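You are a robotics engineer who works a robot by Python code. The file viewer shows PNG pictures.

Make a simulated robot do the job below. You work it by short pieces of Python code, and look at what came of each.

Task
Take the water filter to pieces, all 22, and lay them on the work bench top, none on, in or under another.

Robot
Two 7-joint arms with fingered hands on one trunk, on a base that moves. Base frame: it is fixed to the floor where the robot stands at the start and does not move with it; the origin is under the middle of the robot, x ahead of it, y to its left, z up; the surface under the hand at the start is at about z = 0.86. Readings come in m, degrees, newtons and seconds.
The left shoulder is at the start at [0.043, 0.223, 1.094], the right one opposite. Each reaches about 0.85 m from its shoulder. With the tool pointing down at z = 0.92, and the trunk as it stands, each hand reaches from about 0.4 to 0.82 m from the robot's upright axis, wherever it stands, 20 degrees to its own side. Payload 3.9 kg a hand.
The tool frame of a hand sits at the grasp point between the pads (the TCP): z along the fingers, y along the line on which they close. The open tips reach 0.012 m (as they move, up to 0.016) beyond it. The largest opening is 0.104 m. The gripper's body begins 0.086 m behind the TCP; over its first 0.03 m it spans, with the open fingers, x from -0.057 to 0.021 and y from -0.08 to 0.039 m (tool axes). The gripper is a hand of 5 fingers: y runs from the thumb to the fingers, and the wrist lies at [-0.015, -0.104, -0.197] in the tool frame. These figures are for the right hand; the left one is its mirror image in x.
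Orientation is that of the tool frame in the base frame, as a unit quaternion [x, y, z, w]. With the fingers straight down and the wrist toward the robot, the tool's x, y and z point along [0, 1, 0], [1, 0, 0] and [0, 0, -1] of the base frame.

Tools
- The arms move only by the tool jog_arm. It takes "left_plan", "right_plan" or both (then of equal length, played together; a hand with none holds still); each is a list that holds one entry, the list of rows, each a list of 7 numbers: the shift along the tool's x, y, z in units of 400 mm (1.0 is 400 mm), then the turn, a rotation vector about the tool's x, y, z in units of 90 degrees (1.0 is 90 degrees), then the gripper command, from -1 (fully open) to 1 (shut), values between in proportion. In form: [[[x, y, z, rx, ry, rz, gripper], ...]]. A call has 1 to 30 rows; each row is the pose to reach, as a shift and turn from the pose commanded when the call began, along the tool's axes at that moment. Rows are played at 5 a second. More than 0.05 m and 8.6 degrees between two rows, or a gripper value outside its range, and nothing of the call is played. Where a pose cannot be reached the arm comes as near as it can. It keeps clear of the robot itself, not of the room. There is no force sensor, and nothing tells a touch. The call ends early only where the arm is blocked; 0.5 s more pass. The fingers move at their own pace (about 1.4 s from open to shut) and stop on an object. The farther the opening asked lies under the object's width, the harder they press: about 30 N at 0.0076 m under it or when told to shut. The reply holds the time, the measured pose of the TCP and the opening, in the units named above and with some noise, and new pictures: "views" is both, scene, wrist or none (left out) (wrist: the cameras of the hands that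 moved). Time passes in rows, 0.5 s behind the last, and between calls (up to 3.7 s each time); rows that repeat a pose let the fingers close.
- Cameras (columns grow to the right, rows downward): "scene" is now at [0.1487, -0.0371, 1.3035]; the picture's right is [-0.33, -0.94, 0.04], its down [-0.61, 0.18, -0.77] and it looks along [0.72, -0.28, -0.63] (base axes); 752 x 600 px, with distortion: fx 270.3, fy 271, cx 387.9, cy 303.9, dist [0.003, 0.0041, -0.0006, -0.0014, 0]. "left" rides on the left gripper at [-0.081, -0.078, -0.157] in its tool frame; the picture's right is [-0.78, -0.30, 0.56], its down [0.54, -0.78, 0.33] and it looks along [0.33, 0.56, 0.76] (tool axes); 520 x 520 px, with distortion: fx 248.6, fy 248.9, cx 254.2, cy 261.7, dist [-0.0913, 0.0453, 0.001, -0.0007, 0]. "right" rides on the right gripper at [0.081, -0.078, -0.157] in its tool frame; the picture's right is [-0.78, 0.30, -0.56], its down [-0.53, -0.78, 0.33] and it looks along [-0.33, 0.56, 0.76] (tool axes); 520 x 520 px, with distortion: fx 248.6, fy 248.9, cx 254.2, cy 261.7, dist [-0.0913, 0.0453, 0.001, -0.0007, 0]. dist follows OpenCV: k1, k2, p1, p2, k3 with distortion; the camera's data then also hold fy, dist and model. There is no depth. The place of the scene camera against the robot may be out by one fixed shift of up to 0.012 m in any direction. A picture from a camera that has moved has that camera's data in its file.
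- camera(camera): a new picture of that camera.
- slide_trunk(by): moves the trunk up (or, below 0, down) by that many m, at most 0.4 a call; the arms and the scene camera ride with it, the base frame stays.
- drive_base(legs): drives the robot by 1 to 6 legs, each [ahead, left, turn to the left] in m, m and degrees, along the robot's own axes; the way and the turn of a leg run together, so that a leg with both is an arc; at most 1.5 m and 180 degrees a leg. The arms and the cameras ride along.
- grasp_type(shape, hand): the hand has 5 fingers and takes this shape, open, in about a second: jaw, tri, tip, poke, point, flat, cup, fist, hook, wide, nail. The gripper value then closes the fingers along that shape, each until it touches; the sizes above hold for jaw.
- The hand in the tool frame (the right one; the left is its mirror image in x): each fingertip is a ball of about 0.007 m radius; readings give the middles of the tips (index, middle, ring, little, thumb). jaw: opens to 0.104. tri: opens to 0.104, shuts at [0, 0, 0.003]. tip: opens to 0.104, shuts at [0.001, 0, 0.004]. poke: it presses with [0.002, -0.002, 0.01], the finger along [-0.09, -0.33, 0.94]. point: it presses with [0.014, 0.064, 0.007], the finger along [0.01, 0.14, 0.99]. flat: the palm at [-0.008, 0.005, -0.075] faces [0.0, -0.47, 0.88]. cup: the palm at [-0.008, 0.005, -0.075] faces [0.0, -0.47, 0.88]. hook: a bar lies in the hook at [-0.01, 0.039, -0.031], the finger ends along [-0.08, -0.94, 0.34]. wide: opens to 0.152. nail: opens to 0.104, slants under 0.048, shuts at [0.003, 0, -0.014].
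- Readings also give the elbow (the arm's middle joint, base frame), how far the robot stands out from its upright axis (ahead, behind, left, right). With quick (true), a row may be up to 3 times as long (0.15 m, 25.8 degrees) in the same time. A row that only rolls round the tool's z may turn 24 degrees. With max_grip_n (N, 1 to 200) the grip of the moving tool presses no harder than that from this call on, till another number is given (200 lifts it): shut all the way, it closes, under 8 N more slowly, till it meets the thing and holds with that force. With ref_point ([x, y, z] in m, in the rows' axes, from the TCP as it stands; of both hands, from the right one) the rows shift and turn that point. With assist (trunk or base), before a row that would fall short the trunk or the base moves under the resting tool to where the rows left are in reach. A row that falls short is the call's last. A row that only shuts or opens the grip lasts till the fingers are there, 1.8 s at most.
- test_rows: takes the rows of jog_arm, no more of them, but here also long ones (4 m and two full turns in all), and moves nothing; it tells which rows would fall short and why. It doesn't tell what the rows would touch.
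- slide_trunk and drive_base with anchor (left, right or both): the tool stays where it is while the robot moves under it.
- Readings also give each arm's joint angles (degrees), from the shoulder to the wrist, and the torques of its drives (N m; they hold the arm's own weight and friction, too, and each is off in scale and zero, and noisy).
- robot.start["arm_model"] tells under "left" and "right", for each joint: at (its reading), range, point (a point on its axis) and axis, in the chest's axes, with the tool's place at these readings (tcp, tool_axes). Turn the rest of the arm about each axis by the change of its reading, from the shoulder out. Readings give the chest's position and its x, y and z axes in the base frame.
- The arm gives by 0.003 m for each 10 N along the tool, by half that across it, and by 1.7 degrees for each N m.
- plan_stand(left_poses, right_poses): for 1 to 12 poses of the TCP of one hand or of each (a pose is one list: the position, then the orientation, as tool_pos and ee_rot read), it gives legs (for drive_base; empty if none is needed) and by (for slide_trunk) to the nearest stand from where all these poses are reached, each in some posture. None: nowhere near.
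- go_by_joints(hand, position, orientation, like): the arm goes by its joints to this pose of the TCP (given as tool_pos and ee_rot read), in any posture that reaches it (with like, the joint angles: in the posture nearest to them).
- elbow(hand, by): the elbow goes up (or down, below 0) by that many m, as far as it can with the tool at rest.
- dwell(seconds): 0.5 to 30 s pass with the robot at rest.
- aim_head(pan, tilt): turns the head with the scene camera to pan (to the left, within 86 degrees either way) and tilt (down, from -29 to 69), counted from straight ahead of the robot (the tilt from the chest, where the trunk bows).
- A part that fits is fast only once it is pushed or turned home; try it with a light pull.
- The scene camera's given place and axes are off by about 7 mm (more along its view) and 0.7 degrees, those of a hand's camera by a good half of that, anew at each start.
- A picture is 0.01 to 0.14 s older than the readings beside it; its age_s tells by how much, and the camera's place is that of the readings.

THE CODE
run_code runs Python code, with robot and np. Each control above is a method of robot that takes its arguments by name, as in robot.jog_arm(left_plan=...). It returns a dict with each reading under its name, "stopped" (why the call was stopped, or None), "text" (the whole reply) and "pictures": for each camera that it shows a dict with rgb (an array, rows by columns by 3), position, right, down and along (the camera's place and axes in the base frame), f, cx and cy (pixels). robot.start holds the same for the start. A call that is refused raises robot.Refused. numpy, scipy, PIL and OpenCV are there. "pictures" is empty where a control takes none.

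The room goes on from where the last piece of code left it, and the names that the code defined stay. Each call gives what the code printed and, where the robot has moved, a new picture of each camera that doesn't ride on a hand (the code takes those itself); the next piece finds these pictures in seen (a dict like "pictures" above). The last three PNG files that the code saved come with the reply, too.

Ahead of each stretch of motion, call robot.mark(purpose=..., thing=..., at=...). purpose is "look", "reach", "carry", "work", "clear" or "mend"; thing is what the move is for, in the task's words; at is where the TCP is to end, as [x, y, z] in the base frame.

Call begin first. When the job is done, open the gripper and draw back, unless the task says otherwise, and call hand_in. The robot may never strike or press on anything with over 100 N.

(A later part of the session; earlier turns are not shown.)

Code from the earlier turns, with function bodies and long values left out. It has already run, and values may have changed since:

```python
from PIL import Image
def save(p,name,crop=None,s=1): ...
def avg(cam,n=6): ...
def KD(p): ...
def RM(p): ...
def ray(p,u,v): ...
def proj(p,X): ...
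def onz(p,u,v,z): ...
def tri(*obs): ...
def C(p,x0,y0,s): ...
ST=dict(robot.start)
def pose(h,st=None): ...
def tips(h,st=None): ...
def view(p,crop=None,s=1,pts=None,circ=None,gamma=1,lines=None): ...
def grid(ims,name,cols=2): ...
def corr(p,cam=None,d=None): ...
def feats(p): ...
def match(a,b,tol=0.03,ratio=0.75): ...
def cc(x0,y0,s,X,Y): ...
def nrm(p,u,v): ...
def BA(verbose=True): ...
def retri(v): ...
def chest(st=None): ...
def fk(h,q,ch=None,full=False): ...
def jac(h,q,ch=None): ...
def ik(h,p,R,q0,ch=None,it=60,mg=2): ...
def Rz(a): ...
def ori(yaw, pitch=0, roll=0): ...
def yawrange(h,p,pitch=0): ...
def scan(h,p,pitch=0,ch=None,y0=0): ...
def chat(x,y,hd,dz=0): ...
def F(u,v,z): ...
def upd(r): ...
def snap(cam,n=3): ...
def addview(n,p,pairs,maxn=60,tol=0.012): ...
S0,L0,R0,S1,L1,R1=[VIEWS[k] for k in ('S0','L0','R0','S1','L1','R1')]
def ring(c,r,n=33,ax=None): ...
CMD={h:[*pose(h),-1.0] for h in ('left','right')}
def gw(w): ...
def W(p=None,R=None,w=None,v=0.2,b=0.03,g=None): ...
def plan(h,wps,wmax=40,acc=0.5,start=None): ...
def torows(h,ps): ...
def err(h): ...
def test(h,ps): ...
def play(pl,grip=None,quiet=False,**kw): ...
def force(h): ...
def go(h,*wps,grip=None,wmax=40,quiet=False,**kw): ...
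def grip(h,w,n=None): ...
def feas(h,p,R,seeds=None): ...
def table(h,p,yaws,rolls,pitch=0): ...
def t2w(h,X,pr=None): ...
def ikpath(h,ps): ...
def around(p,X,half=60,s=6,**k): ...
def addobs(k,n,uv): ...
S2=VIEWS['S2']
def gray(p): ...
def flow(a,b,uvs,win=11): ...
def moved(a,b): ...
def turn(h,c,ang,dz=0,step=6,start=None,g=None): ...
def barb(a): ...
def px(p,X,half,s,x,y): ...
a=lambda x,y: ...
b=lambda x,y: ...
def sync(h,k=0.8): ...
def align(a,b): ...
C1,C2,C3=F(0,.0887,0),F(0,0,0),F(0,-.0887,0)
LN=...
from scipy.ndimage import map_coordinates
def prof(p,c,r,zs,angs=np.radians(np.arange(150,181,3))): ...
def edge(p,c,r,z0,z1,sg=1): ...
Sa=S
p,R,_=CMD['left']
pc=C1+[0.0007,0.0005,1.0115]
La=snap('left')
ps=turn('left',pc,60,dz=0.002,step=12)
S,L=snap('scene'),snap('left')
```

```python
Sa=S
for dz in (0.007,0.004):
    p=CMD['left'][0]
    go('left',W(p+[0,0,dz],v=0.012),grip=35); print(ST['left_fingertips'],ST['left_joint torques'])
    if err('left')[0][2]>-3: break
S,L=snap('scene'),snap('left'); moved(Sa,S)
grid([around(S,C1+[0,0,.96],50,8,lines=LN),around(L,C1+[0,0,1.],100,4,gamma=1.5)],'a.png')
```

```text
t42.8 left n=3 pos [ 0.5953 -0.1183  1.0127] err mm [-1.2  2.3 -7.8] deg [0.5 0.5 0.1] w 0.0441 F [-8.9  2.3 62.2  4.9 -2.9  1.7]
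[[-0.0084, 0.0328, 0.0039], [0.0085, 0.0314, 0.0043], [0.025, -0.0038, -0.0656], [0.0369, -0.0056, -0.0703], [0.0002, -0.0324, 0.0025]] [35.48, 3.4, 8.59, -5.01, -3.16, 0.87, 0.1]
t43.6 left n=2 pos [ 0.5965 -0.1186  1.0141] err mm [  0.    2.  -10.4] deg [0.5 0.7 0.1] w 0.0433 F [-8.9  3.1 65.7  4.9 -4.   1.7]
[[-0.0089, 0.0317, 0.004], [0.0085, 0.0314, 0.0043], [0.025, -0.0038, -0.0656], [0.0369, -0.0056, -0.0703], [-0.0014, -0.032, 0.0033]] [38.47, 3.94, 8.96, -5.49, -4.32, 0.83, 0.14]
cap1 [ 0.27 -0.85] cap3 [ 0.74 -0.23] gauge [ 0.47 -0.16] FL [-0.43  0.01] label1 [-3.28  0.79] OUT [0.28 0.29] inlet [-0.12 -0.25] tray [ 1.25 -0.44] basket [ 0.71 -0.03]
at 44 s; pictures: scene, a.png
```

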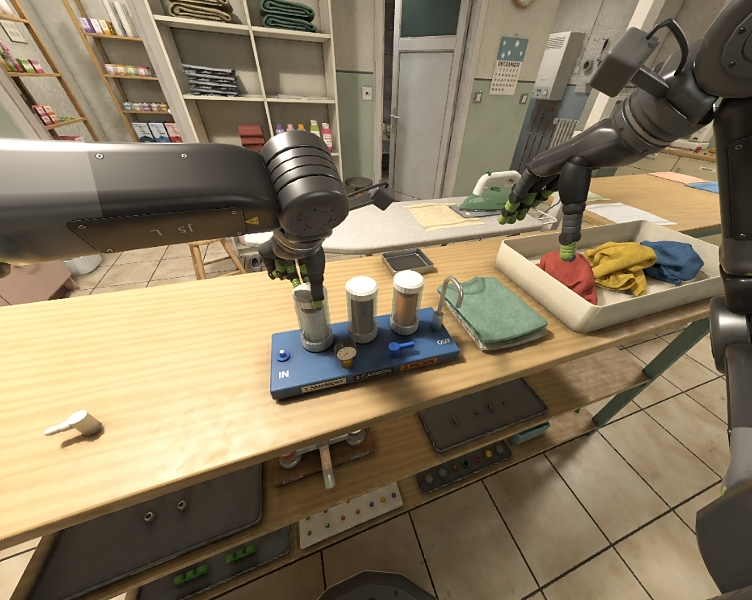

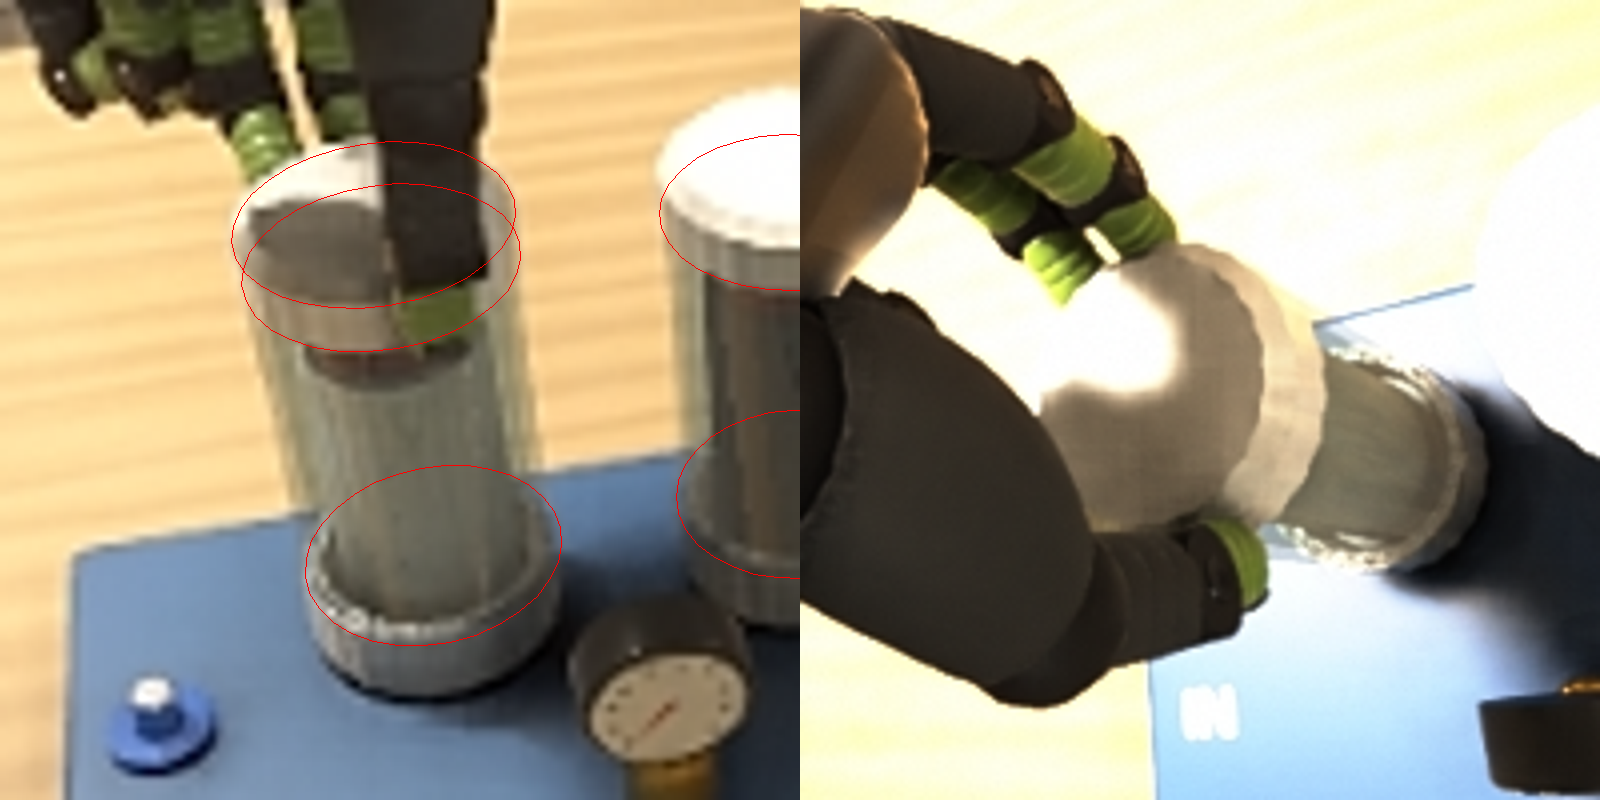

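```python
def unwrap(p,c,r,z0,z1,a0=100,a1=240):
    zs=np.arange(z1,z0,-0.0001); an=np.radians(np.arange(a0,a1,0.4))
    X=c+r*np.c_[np.cos(an),np.sin(an),0*an][None]+zs[:,None,None]*np.array([0,0,1.]); uv=proj(p,X.reshape(-1,3))
    im=np.stack([map_coordinates(p['rgb'][:,:,k],[uv[:,1],uv[:,0]],order=3) for k in range(3)],-1).reshape(len(zs),len(an),3)
    return np.clip(im*1.4,0,255).astype(np.uint8)
ims=[]
for p in (S1,S2,Sa,S):
    for c in (C1,C2):
        ims.append(Image.fromarray(unwrap(p,c,.030,.885,.92))); ims.append(Image.fromarray(unwrap(p,c,.029,.98,1.015)))
grid(ims,'a.png',4)
an=np.radians(np.arange(125,200,2))
for p in (S1,S2,Sa,S):
    out=[]
    for c in (C1,C2):
        zs=np.arange(.886,.903,.0001); g=prof(p,c,.03,zs,an).mean(1); i=g.argmin(); hi=g[i:].max(); j=i+np.argmax(g[i:]>(g[i]+hi)/2); k=i-np.argmax(g[i::-1]>(g[i]+g[0])/2)
        out.append((round(zs[k],4),round(zs[i],4),round(zs[j],4),round(g[i])))
    print(out)
```

```text
[(np.float64(0.893), np.float64(0.8954), np.float64(0.8975), 19), (np.float64(0.8932), np.float64(0.8958), np.float64(0.8984), 12)]
[(np.float64(0.8927), np.float64(0.8954), np.float64(0.8975), 13), (np.float64(0.8927), np.float64(0.8953), np.float64(0.8979), 11)]
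[(np.float64(0.8906), np.float64(0.8934), np.float64(0.8957), 10), (np.float64(0.891), np.float64(0.8933), np.float64(0.8961), 10)]
[(np.float64(0.8921), np.float64(0.8948), np.float64(0.897), 11), (np.float64(0.8921), np.float64(0.8945), np.float64(0.8972), 10)]
at 44 s; pictures: a.png
```

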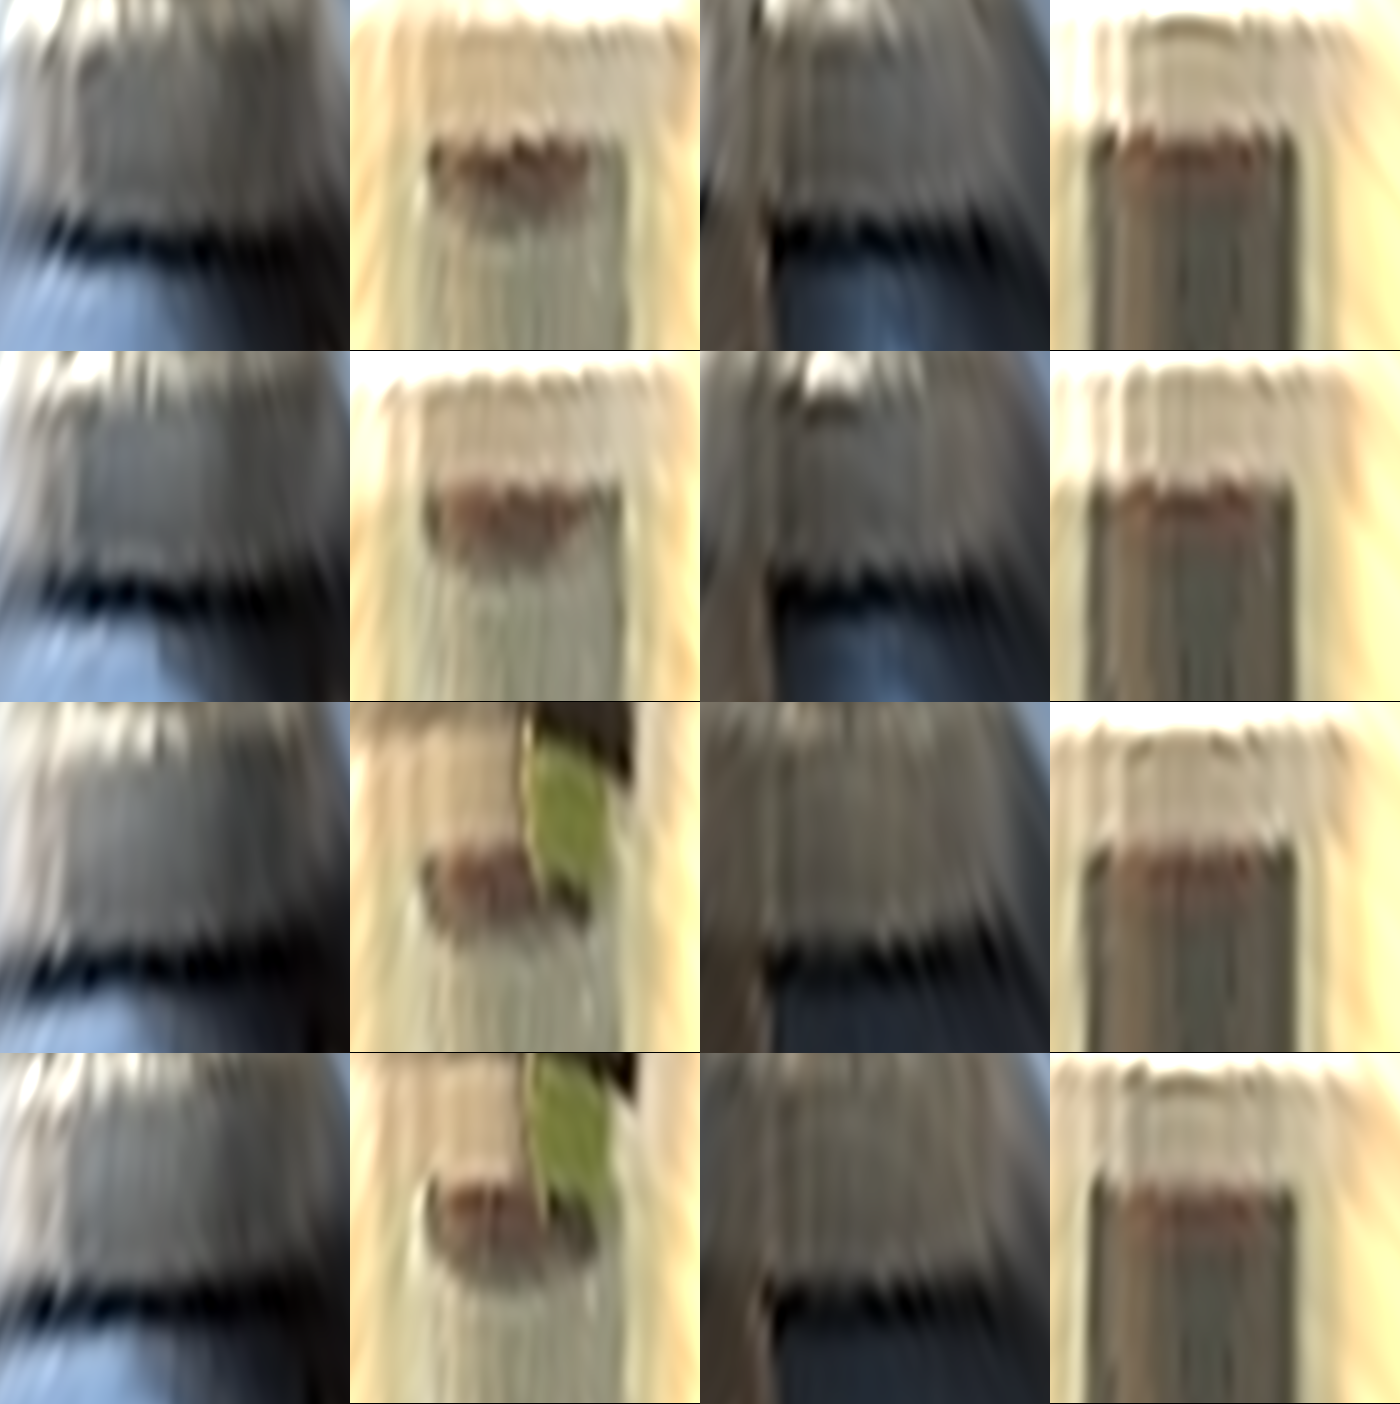

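```python
p,R,g=CMD['left']
ps=[(p-[0,0,0.005],R,g),(p-[0,0,0.010],R,g)]; ps+=turn('left',p,62,dz=0.0005,step=12,start=ps[-1])
print(test('left',ps))
play({'left':ps},grip=22); print(ST['left_fingertips'],ST['left_joint torques'],ST['left_joint angles'])
S=snap('scene'); print([edge(S,c,.029,.996,1.007) for c in (C1,C2,C3)],[edge(S,c,.030,.891,.903) for c in (C1,C2,C3)])
grid([around(S,C1+[0,0,.96],50,8,lines=LN)],'a.png',1)
```

```text
every row is in reach
left fingertips at the last pose, as now bent (base frame): [[0.617, -0.093, 1.01], [0.601, -0.086, 1.01], [0.572, -0.113, 1.081], [0.56, -0.11, 1.085], [0.585, -0.15, 1.012]]
t45.6 left n=8 pos [ 0.5957 -0.1181  1.0133] err mm [-0.8  2.5 -1.7] deg [0.  0.6 0.2] w 0.0444 F [-7.6  6.5 51.3 -1.2 -2.5 -1.9]
[[-0.0089, 0.0317, 0.004], [0.0102, 0.0329, 0.0041], [0.025, -0.0038, -0.0656], [0.0369, -0.0056, -0.0703], [0.0, -0.0336, 0.0035]] [28.28, 3.48, 3.22, -4.75, -2.03, 1.16, 0.12] [119.6, -14.5, -107.1, 51.1, -83.6, 114.6, -46.5]
[1.00039, 1.00046, 1.00139] [0.89504, 0.8957, 0.89771]
at 46 s; pictures: scene, a.png
```

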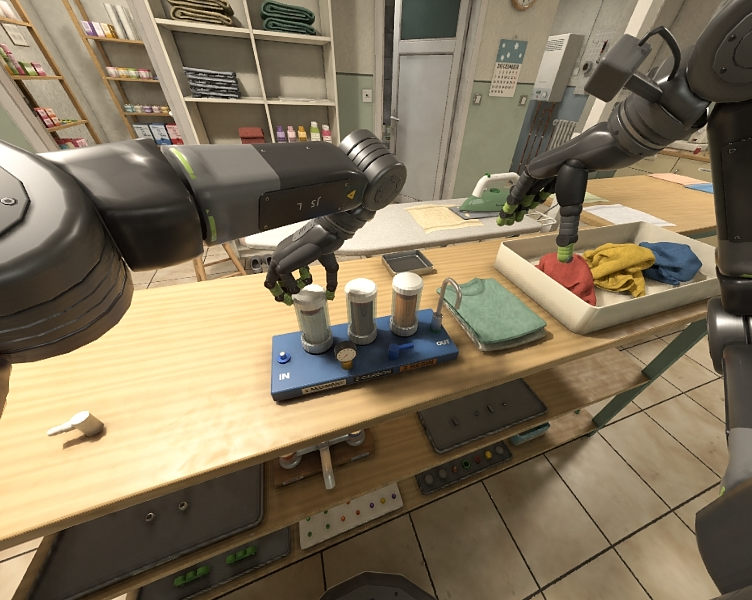

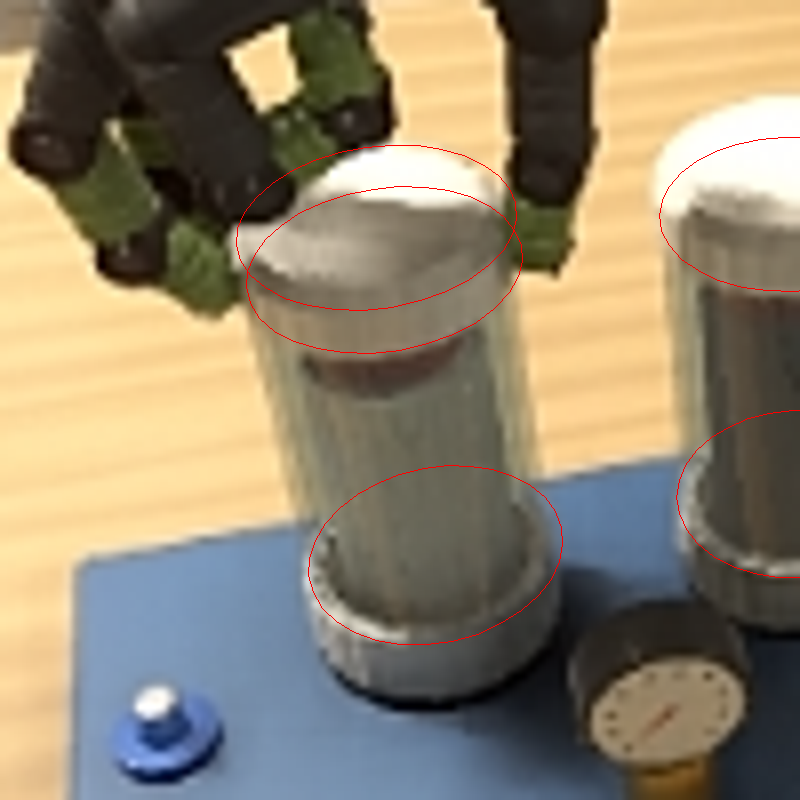

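```python
p,R,_=CMD['left']; pc=C1+[0.0010,-0.001,1.0125]
play({'left':[(pc,R,1.0),(pc,R,gw(0.072)),(pc,R,gw(0.072))]},quiet=True)
ps=turn('left',pc,-67,dz=-0.007,step=15); play({'left':ps})
grip('left',0.0,45); print(ST['left_fingertips'],ST['left_joint torques'])
Sa=snap('scene')
for dz in (0.012,0.003,0.003):
    p=CMD['left'][0]
    go('left',W(p+[0,0,dz],v=0.015)); print(ST['left_fingertips'],ST['left_joint torques'])
    if err('left')[0][2]>-3.5: break
S,L=snap('scene'),snap('left'); moved(Sa,S)
grid([around(S,C1+[0,0,.96],50,8,lines=LN),around(L,C1+[0,0,1.],100,4,gamma=1.5)],'a.png')
```

```text
t49.7 left n=5 pos [ 0.5971 -0.118   1.0049] err mm [ 0.3  4.1 -0.6] deg [0.3 0.3 0.3] w 0.0736 F [-6.6 -0.7 38.5  3.8 -1.8  1.5]
t51.6 left n=1 pos [ 0.5968 -0.1188  1.0044] err mm [ 0.   3.3 -1.1] deg [0.2 0.6 0.3] w 0.0433 F [-7.9 -1.3 41.4  4.1 -2.5  1.6]
[[-0.0093, 0.0314, 0.005], [0.0089, 0.0311, 0.0044], [0.0239, -0.0072, -0.061], [0.0364, -0.0069, -0.0672], [-0.0006, -0.0341, 0.0034]] [24.66, 0.52, 5.37, -2.81, -1.7, -0.15, 0.1]
t53.1 left n=5 pos [ 0.5984 -0.1203  1.0093] err mm [ 1.6  1.8 -8.2] deg [ 0.2  0.2 -0.2] w 0.0408 F [-10.1   1.4  63.6   4.9  -4.1   1.9]
[[-0.01, 0.0292, 0.0046], [0.0077, 0.0296, 0.0033], [0.026, -0.0051, -0.0649], [0.0368, -0.0054, -0.0698], [-0.0006, -0.0348, 0.0035]] [37.72, 2.96, 9.73, -5.19, -4.14, -0.14, 0.21]
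t53.7 left n=1 pos [ 0.5978 -0.122   1.012 ] err mm [ 1.   0.1 -8.5] deg [ 0.2  0.2 -0.3] w 0.0405 F [-10.6   4.5  65.2   4.7  -4.3   1.9]
[[-0.01, 0.0292, 0.0046], [0.0077, 0.0296, 0.0033], [0.026, -0.0051, -0.0649], [0.0368, -0.0054, -0.0698], [-0.0011, -0.0353, 0.0023]] [38.42, 4.23, 9.97, -5.45, -4.5, 0.45, 0.16]
t54.4 left n=1 pos [ 0.5982 -0.1207  1.0157] err mm [ 1.4  1.4 -7.8] deg [ 0.2  0.2 -0.3] w 0.0408 F [-10.5   3.3  66.3   5.3  -4.3   2.2]
[[-0.01, 0.0292, 0.0046], [0.0077, 0.0296, 0.0033], [0.026, -0.0051, -0.0649], [0.0368, -0.0054, -0.0698], [-0.0011, -0.0353, 0.0023]] [39.24, 4.02, 9.46, -5.65, -4.37, 0.5, 0.15]
cap1 [ 0.35 -4.95] cap3 [ 1.97 -1.54] gauge [ 0.25 -2.98] FL [-2.93 -3.74] label1 [-38.19   4.75] OUT [-0.45  0.01] inlet [321.42 -52.88] tray [ 2.37 -1.63] basket [ 0.55 -0.13]
at 54 s; pictures: scene, a.png
```

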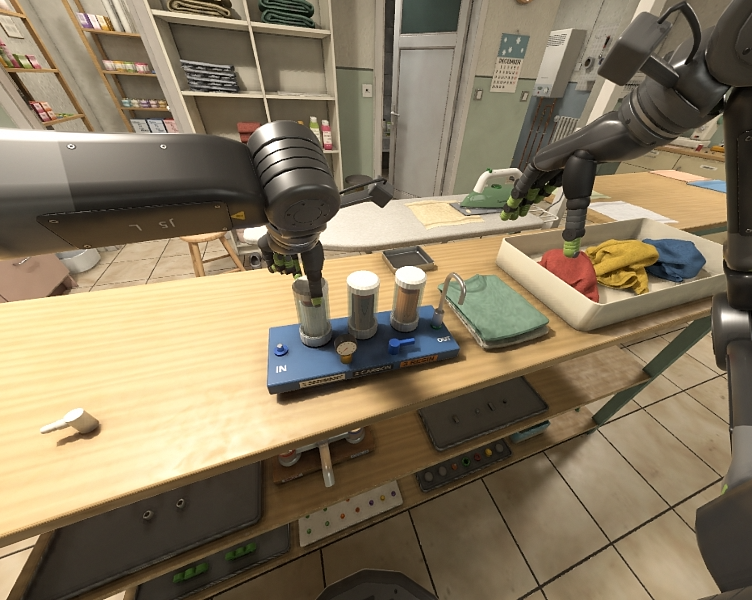

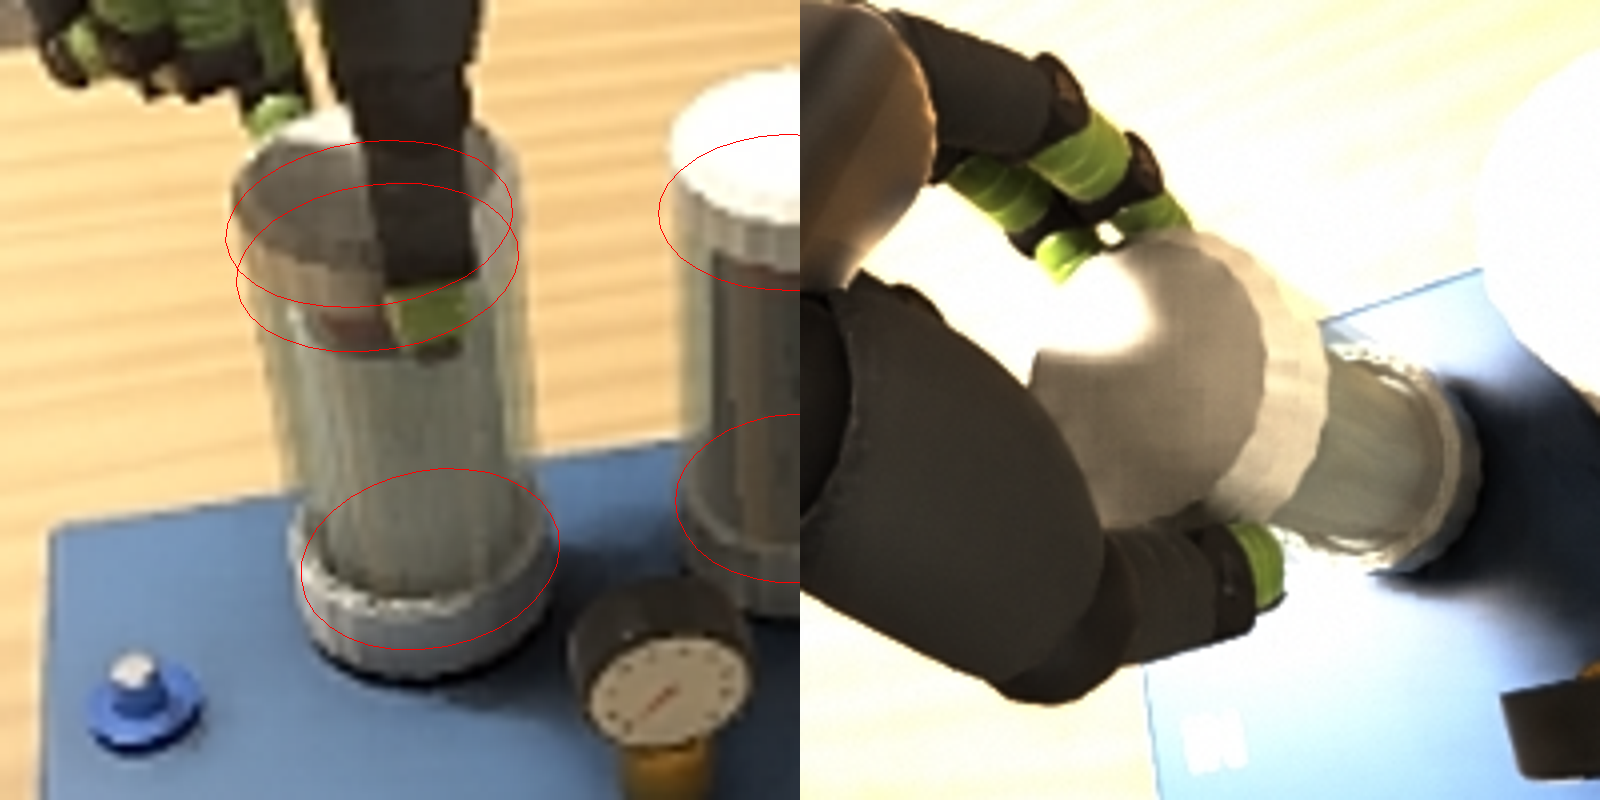

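```python
robot.mark(purpose='mend',thing='base of the water filter',at=list(CMD['left'][0]-[0,0,0.0115]))
p=CMD['left'][0]
go('left',W(p-[0,0,0.0115],v=0.015),grip=30); print(ST['left_fingertips'],ST['left_joint torques'])
Sb=snap('scene'); moved(Sa,Sb); La=snap('left')
robot.mark(purpose='work',thing='first housing of the water filter',at=list(CMD['left'][0]))
play({'left':turn('left',CMD['left'][0],37,step=6.5)}); print(ST['left_fingertips'],ST['left_joint torques'])
S,L=snap('scene'),snap('left'); moved(Sa,S)
print([edge(S,c,.029,.996,1.007) for c in (C1,C2,C3)],[edge(S,c,.030,.891,.903) for c in (C1,C2,C3)])
grid([view(La,(230,240,370,380),6,gamma=1.5),view(L,(230,240,370,380),6,gamma=1.5),around(S,C1+[0,0,.96],50,8,lines=LN)],'a.png')
```

```text
t55.6 left n=4 pos [ 0.6001 -0.1175  1.0067] err mm [ 3.3  4.6 -5.3] deg [0.2 0.2 0.2] w 0.0408 F [-9.8 -5.3 60.1  5.1 -3.2  1.9]
[[-0.01, 0.0292, 0.0046], [0.0093, 0.0301, 0.0041], [0.026, -0.0051, -0.0649], [0.0368, -0.0054, -0.0698], [-0.0009, -0.0351, 0.0032]] [35.04, 0.07, 10.23, -4.34, -3.07, -1.23, 0.26]
cap1 [-0.52 -0.65] cap3 [ 0.26 -0.16] gauge [-0.69 -0.4 ] FL [-1.04 -1.01] label1 [-4.06  0.16] OUT [0.   0.22] inlet [-292.25 -144.  ] tray [ 0.51 -0.21] basket [0.92 0.11] 
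t57.2 left n=6 pos [ 0.5982 -0.1192  1.0062] err mm [ 1.4  2.9 -5.8] deg [-0.2  0.2  0. ] w 0.0402 F [-6.3 -2.7 61.7  2.5 -2.2 -0.4]
[[-0.01, 0.0292, 0.0046], [0.0082, 0.0298, 0.0056], [0.026, -0.0051, -0.0649], [0.0368, -0.0054, -0.0698], [0.001, -0.0342, 0.0032]] [34.36, 1.3, 7.49, -4.25, -2.45, 0.17, 0.2]
cap1 [13.82 -6.98] cap3 [ 0.31 -0.19] gauge [-0.44 -0.34] FL [-0.58 -0.91] label1 [-3.48  0.17] OUT [0.2  0.09] inlet [-0.24  0.13] tray [ 0.61 -0.25] basket [ 0.53 -0.06] 
[1.00252, 1.00192, 1.00257] [0.89788, 0.89748, 0.89884]
at 57 s; pictures: scene, a.png
```

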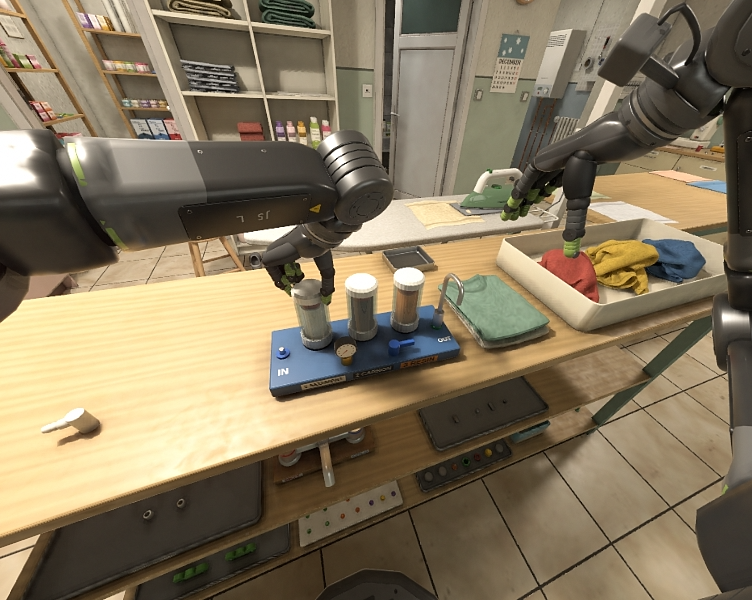

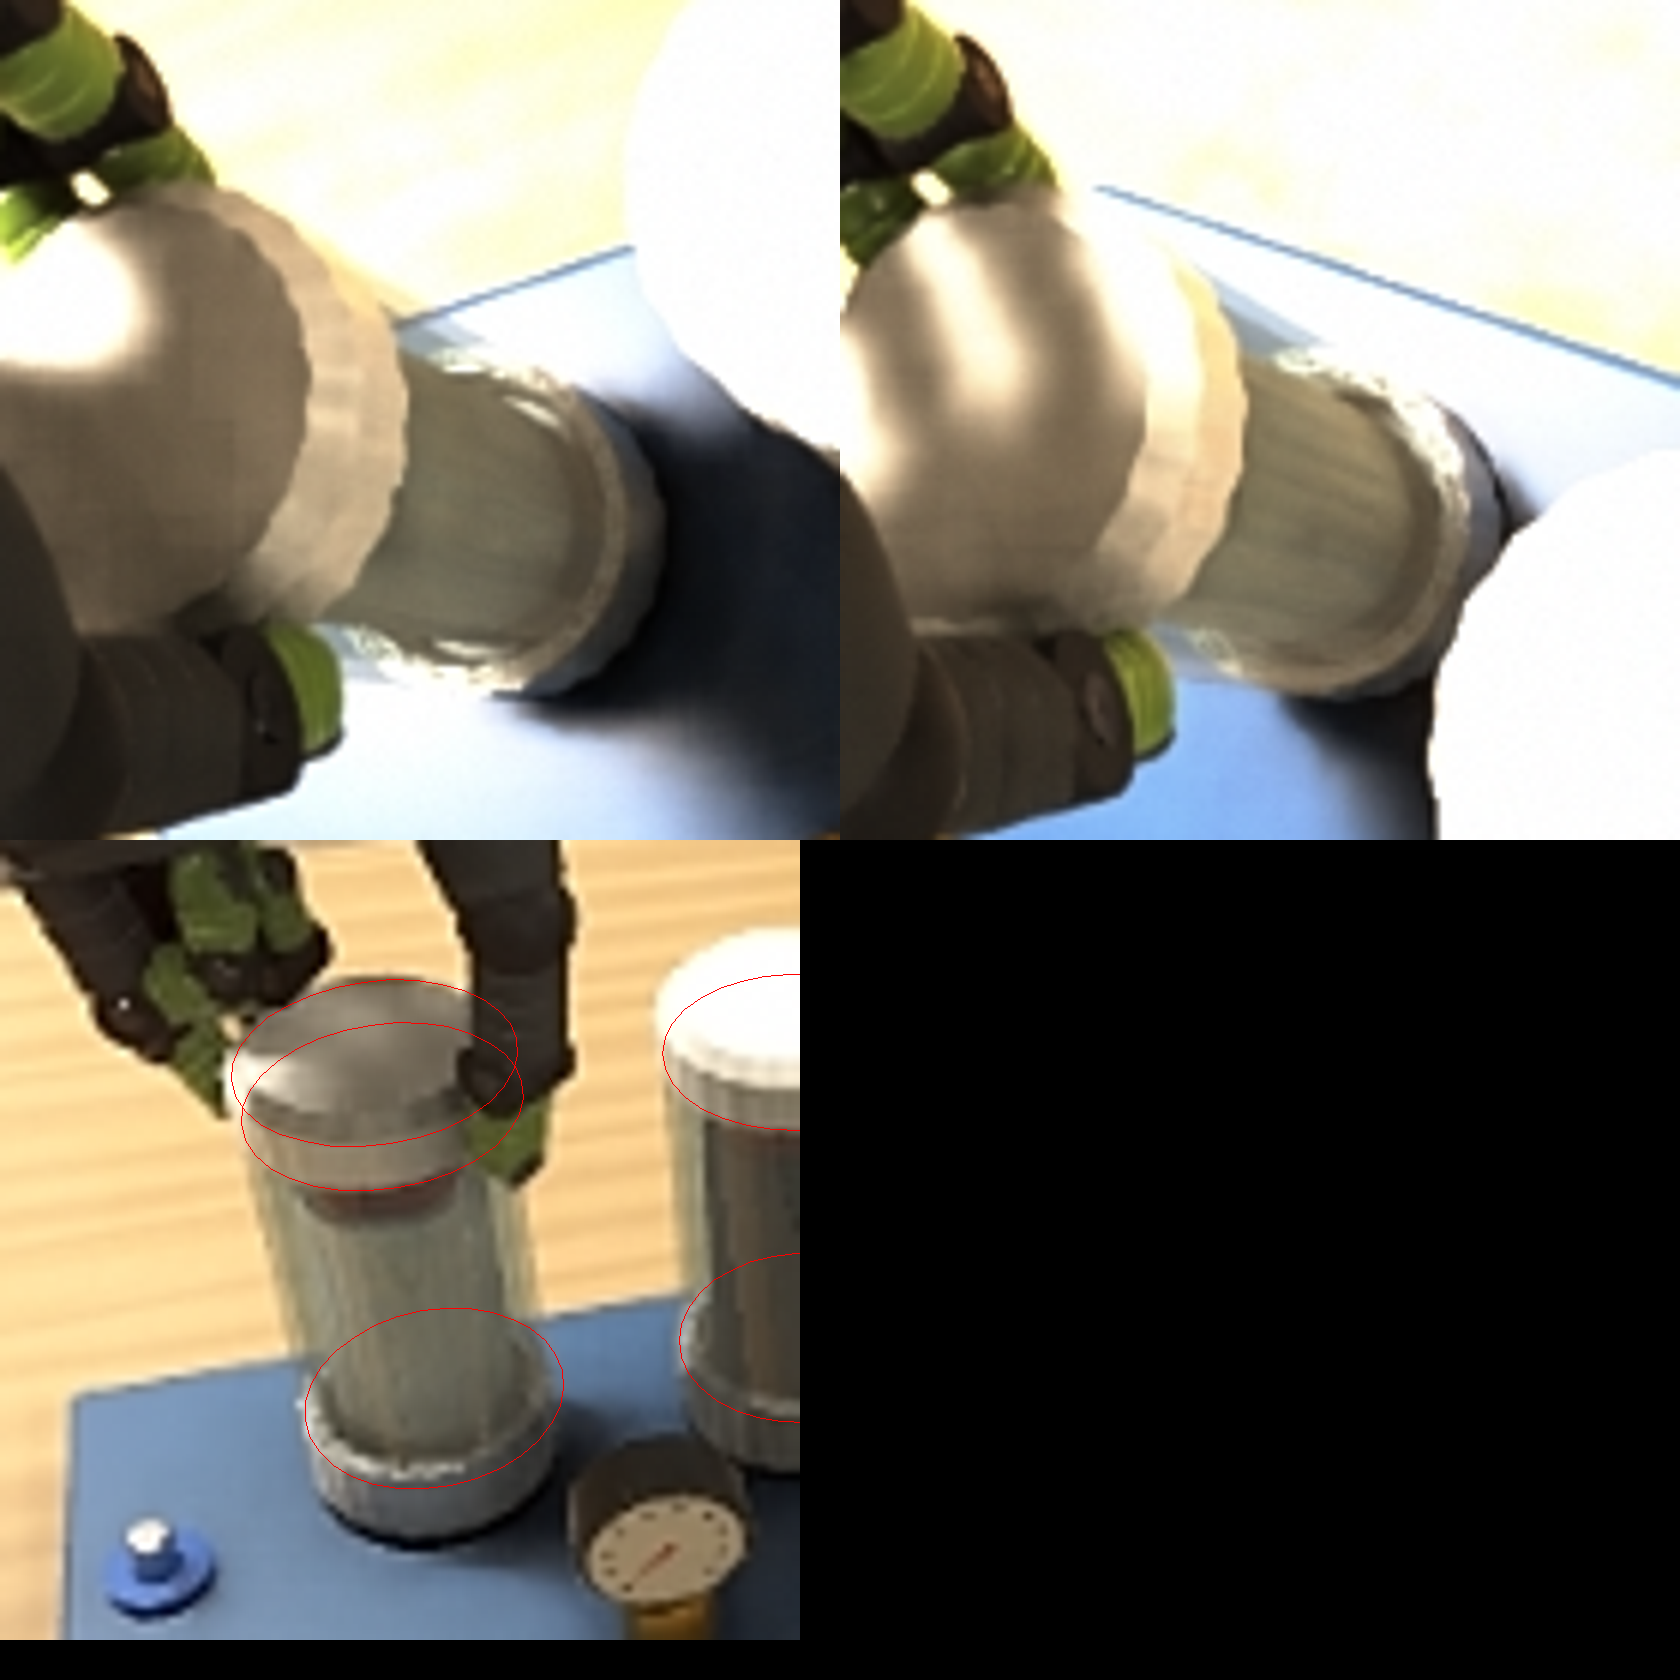

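```python
p,R,g=CMD['left']
ps=turn('left',p,30,dz=-0.005,step=10)
play({'left':ps},grip=22); print(ST['left_fingertips'],ST['left_joint torques'])
if err('left')[0][2]<-0.8 or True:
    p,R,_=CMD['left']; pc=np.array([p[0],p[1]-0.0005,1.0065])
    play({'left':[(pc,R,gw(0.072))]},quiet=False)
    S=snap('scene'); print([edge(S,c,.029,.996,1.007) for c in (C1,C2,C3)],[edge(S,c,.030,.891,.903) for c in (C1,C2,C3)]); moved(Sa,S)
    play({'left':turn('left',pc,-122,step=15)})
    grip('left',0.0,22)
    play({'left':turn('left',pc,70,dz=0.004,step=12)}); print(ST['left_fingertips'],ST['left_joint torques'])
S=snap('scene'); print([edge(S,c,.029,.996,1.007) for c in (C1,C2,C3)],[edge(S,c,.030,.891,.903) for c in (C1,C2,C3)])
grid([around(S,C1+[0,0,.96],50,8,lines=LN)],'a.png',1)
```

```text
t58.3 left n=3 pos [ 0.5982 -0.1195  1.0059] err mm [ 1.4  2.6 -1.1] deg [-0.3  0.3  0. ] w 0.0435 F [-8.9  6.6 49.2 -1.9 -3.3 -2.4]
[[-0.0082, 0.0312, 0.0042], [0.0101, 0.03, 0.0038], [0.0244, -0.0037, -0.0646], [0.0368, -0.0054, -0.0698], [-0.0009, -0.0355, 0.0038]] [28.2, 2.54, 3.65, -4.11, -1.89, -0.15, 0.19]
t60.4 left n=1 pos [ 0.5977 -0.1207  1.0064] err mm [ 0.9  1.9 -0.1] deg [-0.1  0.5  0. ] w 0.074 F [-11.    6.5  44.2  -1.6  -2.4  -1.8]
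[1.00365, 1.00244, 1.00295] [0.89947, 0.89829, 0.89901]
cap1 [-31.95  -3.54] cap3 [-1.51  0.2 ] gauge [-0.95 -0.57] FL [-0.62 -1.62] label1 [-1.66 -0.8 ] OUT [-0.62  0.17] inlet [-0.41 -0.02] tray [-0.12  0.15] basket [-0.59  0.2 ] 
t62.6 left n=9 pos [ 0.5978 -0.1203  1.006 ] err mm [ 1.   2.3 -0.5] deg [ 0.1  0.  -0.1] w 0.074 F [-9.  -3.5 40.8  7.1 -2.7  3.7]
t64.6 left n=1 pos [ 0.5973 -0.1202  1.0061] err mm [ 0.5  2.4 -0.4] deg [0.2 0.2 0.2] w 0.0475 F [-7.2 -6.5 44.9  8.6 -2.5  3.9]
t66.3 left n=6 pos [ 0.5982 -0.1207  1.0066] err mm [ 1.4  1.9 -3.9] deg [0.2 0.  0.4] w 0.0462 F [-9.6  0.9 53.5  4.3 -1.8  1.3]
[[-0.0092, 0.0329, 0.0043], [0.0084, 0.0342, 0.0042], [0.0252, -0.004, -0.0663], [0.0368, -0.0047, -0.0701], [-0.0011, -0.0321, 0.0026]] [29.67, 1.7, 6.44, -3.28, -1.34, 1.37, 0.04]
[1.00408, 1.00215, 1.00239] [0.89959, 0.89806, 0.8987]
at 66 s; pictures: scene, a.png
```

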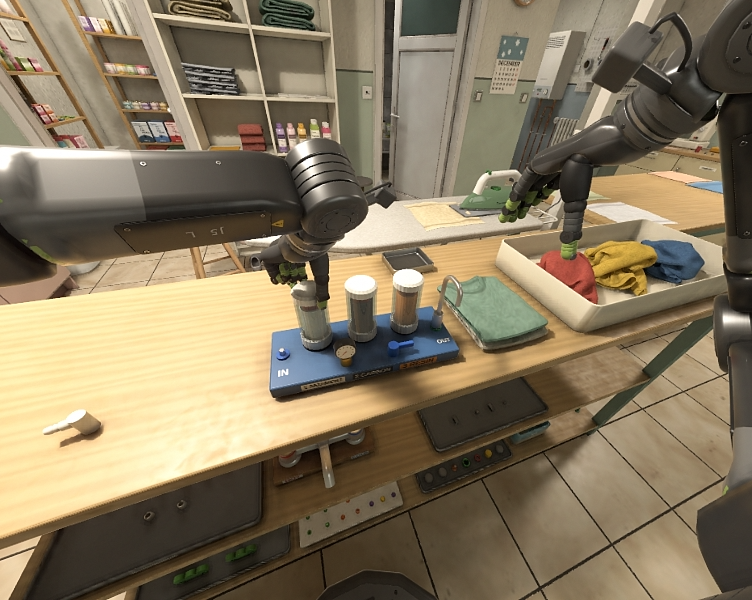

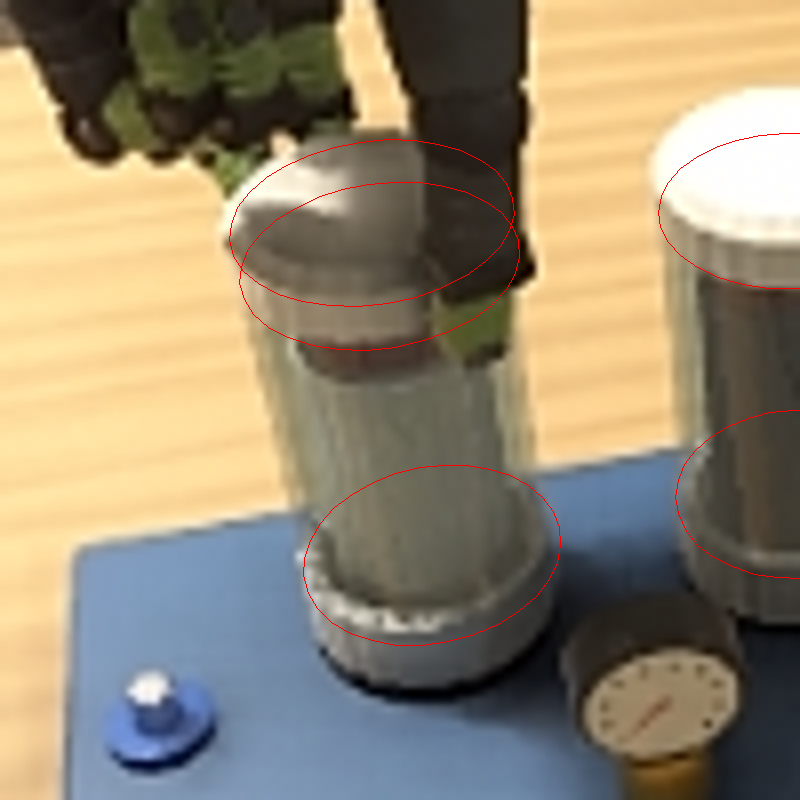

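```python
def band(p,c):
    zs=np.arange(.886,.906,.0001); g=prof(p,c,.03,zs,np.radians(np.arange(125,200,2))).mean(1); i=g.argmin(); hi=g[i:].max(); j=i+np.argmax(g[i:]>(g[i]+hi)/2); k=i-np.argmax(g[i::-1]>(g[i]+g[0])/2)
    return float(round(zs[k],4)),float(round(zs[j],4)),float(round(zs[j]-zs[k],4))
for p in (S2,Sa,Sb,S): print([band(p,c) for c in (C1,C2,C3)])
ims=[]
for p in (S2,Sa,S):
    for c in (C1,C2):
        ims.append(Image.fromarray(unwrap(p,c,.030,.885,.92))); ims.append(Image.fromarray(unwrap(p,c,.029,.98,1.015)))
grid(ims,'a.png',4)
```

```text
[(0.8927, 0.8975, 0.0048), (0.8927, 0.8979, 0.0052), (0.8936, 0.8985, 0.0049)]
[(0.8898, 0.8957, 0.0059), (0.8908, 0.8962, 0.0054), (0.8928, 0.8977, 0.0049)]
[(0.8921, 0.8984, 0.0063), (0.8926, 0.8981, 0.0055), (0.8936, 0.8992, 0.0056)]
[(0.8933, 0.8998, 0.0065), (0.8933, 0.8982, 0.0049), (0.894, 0.8989, 0.0049)]
at 66 s; pictures: a.png
```

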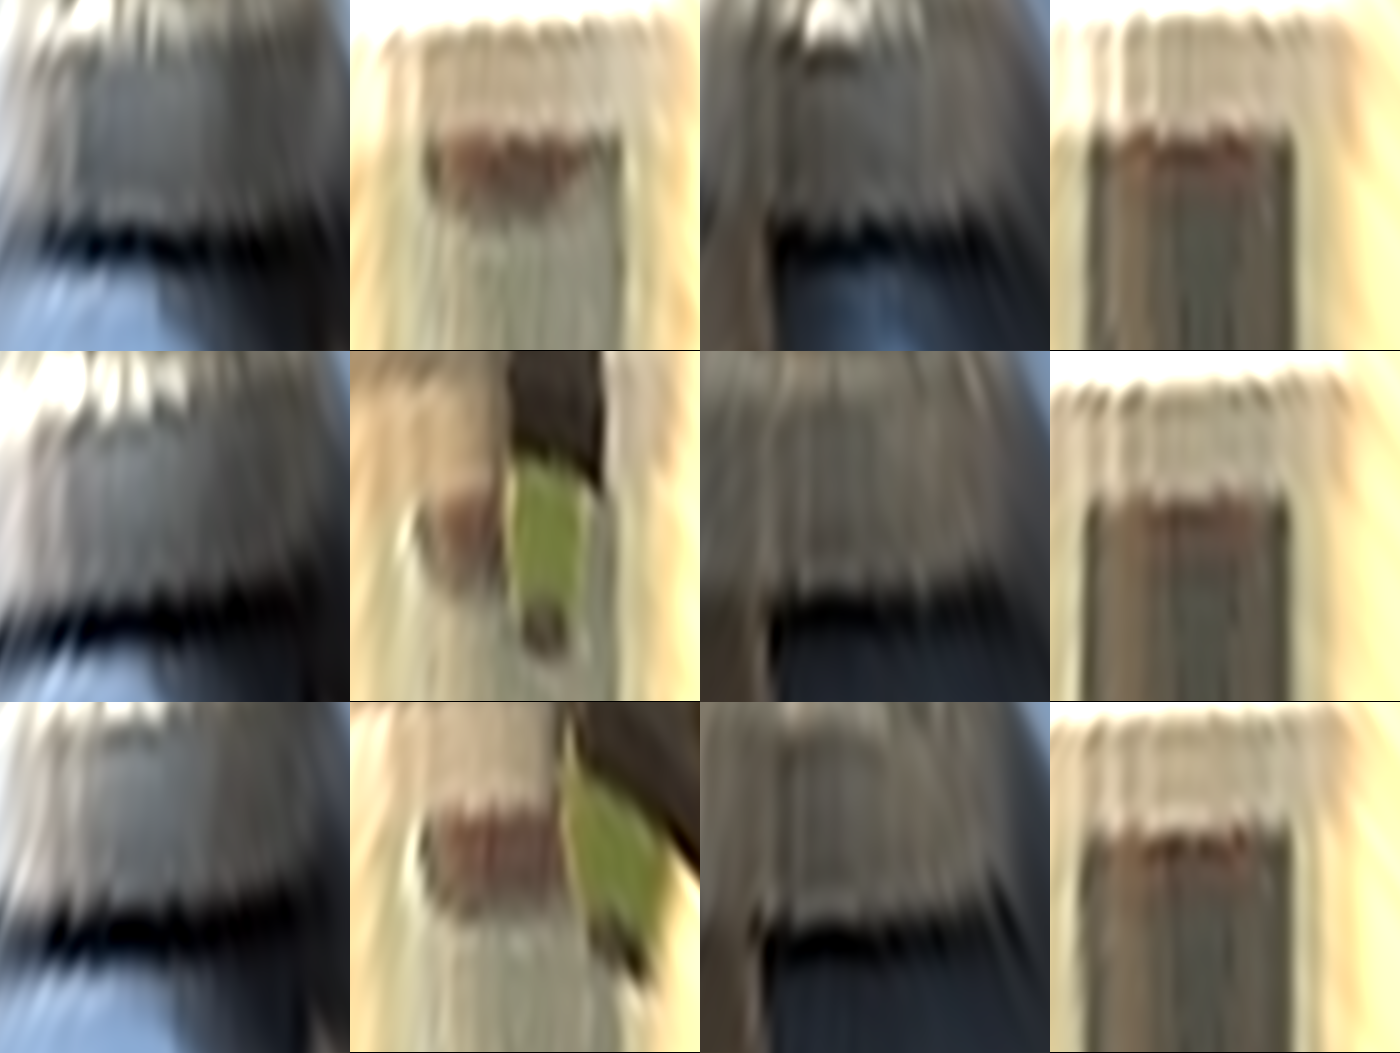

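```python
play({'left':turn('left',CMD['left'][0],52,dz=0.0,step=13)}); print(ST['left_fingertips'],ST['left_joint torques'])
S=snap('scene'); print([band(S,c) for c in (C1,C2,C3)])
def sweep(h,p,ch,pitch=0,y0=-10):
    q0,e=ik(h,np.array(p),ori(y0,pitch),ST[h+'_joint angles'] if h=='right' else [105,5,-75,85,-115,100,-105],ch,it=200); out=[]
    for sg in (-1,1):
        q=q0;y=y0
        while abs(y-y0)<330:
            q,e=ik(h,np.array(p),ori(y+sg*5,pitch),q,ch,it=60,mg=1)
            if e>1e-3: break
            y+=sg*5
        out.append(y)
    return out
cp,cR=chest()
for dz in (0,0.08,0.17):
    for pitch in (0,-12):
        print(dz,pitch,[(h,i+1,sweep(h,c+[0,0,1.007],(cp+[0,0,dz],cR),pitch)) for h in ('left','right') for i,c in enumerate((C1,C2,C3)) if h=='right' or i<2])
```

```text
t67.8 left n=4 pos [ 0.597  -0.1218  1.0064] err mm [ 0.2  0.8 -4.1] deg [0.2 0.2 0.3] w 0.0462 F [-13.8   7.5  55.9  -1.6  -3.   -2.2]
[[-0.0085, 0.0316, 0.004], [0.0084, 0.0342, 0.0042], [0.0252, -0.004, -0.0663], [0.0368, -0.0047, -0.0701], [-0.0011, -0.0321, 0.0026]] [30.76, 1.9, 4.29, -3.54, -1.1, 1.4, 0.08]
[(0.8913, 0.8981, 0.0068), (0.8917, 0.8969, 0.0052), (0.8934, 0.8984, 0.005)]
0 0 [('left', 1, [-65, 80]), ('left', 2, [-70, 35]), ('right', 1, [-130, 40]), ('right', 2, [-150, 35]), ('right', 3, [-165, 25])]
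0 -12 [('left', 1, [-65, 125]), ('left', 2, [-65, 50]), ('right', 1, [-325, 40]), ('right', 2, [-325, 35]), ('right', 3, [-330, 25])]
0.08 0 [('left', 1, [-70, 85]), ('left', 2, [-70, 40]), ('right', 1, [-150, 45]), ('right', 2, [-320, 35]), ('right', 3, [-325, 25])]
0.08 -12 [('left', 1, [-65, 300]), ('left', 2, [-65, 55]), ('right', 1, [-320, 40]), ('right', 2, [-320, 35]), ('right', 3, [-325, 25])]
0.17 0 [('left', 1, [-70, 90]), ('left', 2, [-70, 40]), ('right', 1, [-315, 45]), ('right', 2, [-315, 35]), ('right', 3, [-325, 30])]
0.17 -12 [('left', 1, [-65, 305]), ('left', 2, [-65, 60]), ('right', 1, [-330, 40]), ('right', 2, [-340, 35]), ('right', 3, [-340, 25])]
at 68 s; pictures: scene
```

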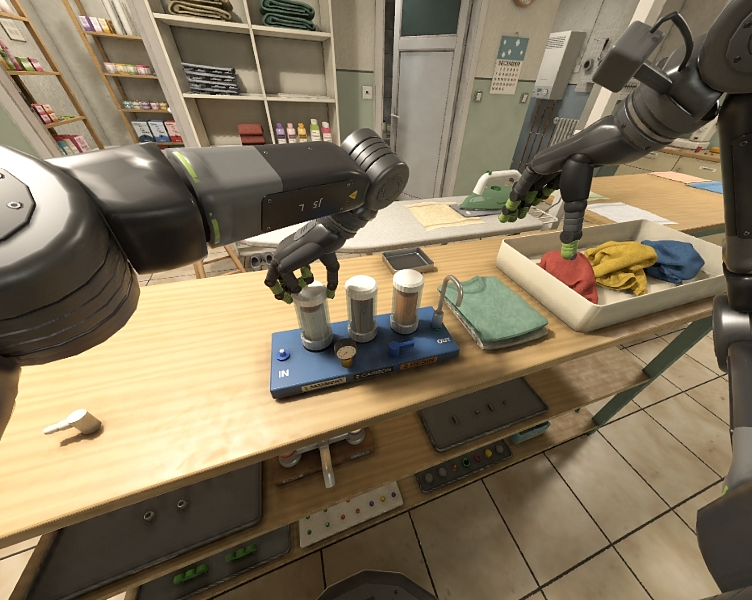

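```python
tot=429
def stroke_left(z):
    global tot
    p,R,_=CMD['left']; pc=np.array([p[0],p[1],z])
    play({'left':[(pc,R,1.0)]+[(pc,R,gw(0.072))]*2+turn('left',pc,-126,step=18,start=(pc,R,gw(0.072)))},quiet=True)
    grip('left',0.0,22)
    for a,dz in ((63,0.004),(63,0)):
        play({'left':turn('left',pc,a,dz=dz,step=16)}); tot+=a
        S=snap('scene'); print(tot,[band(S,c) for c in (C1,C2)])
        if err('left')[0][2]>-1.8: return True
    return False
free=stroke_left(1.007)
S=snap('scene'); grid([around(S,C1+[0,0,.96],50,8,lines=LN)],'a.png',1)
```

```text
t72.7 left n=1 pos [ 0.5971 -0.1209  1.0066] err mm [ 0.3  1.7 -0.4] deg [-0.   0.5  0.3] w 0.0526 F [-8.7 -3.  42.5  7.8 -2.8  3.9]
t74.0 left n=4 pos [ 0.5984 -0.1197  1.0078] err mm [ 1.6  2.9 -3.2] deg [-0.1  0.1  0.1] w 0.0459 F [-11.8   3.1  47.    3.7  -2.    1.3]
492 [(0.8913, 0.8985, 0.0072), (0.8916, 0.8968, 0.0052)]
t75.4 left n=4 pos [ 0.5978 -0.1192  1.0078] err mm [ 1.   3.4 -3.2] deg [0.4 0.2 0.5] w 0.0459 F [-13.8   8.8  50.1  -2.3  -3.   -2.4]
555 [(0.8917, 0.8988, 0.0071), (0.8919, 0.8973, 0.0054)]
at 75 s; pictures: scene, a.png
```

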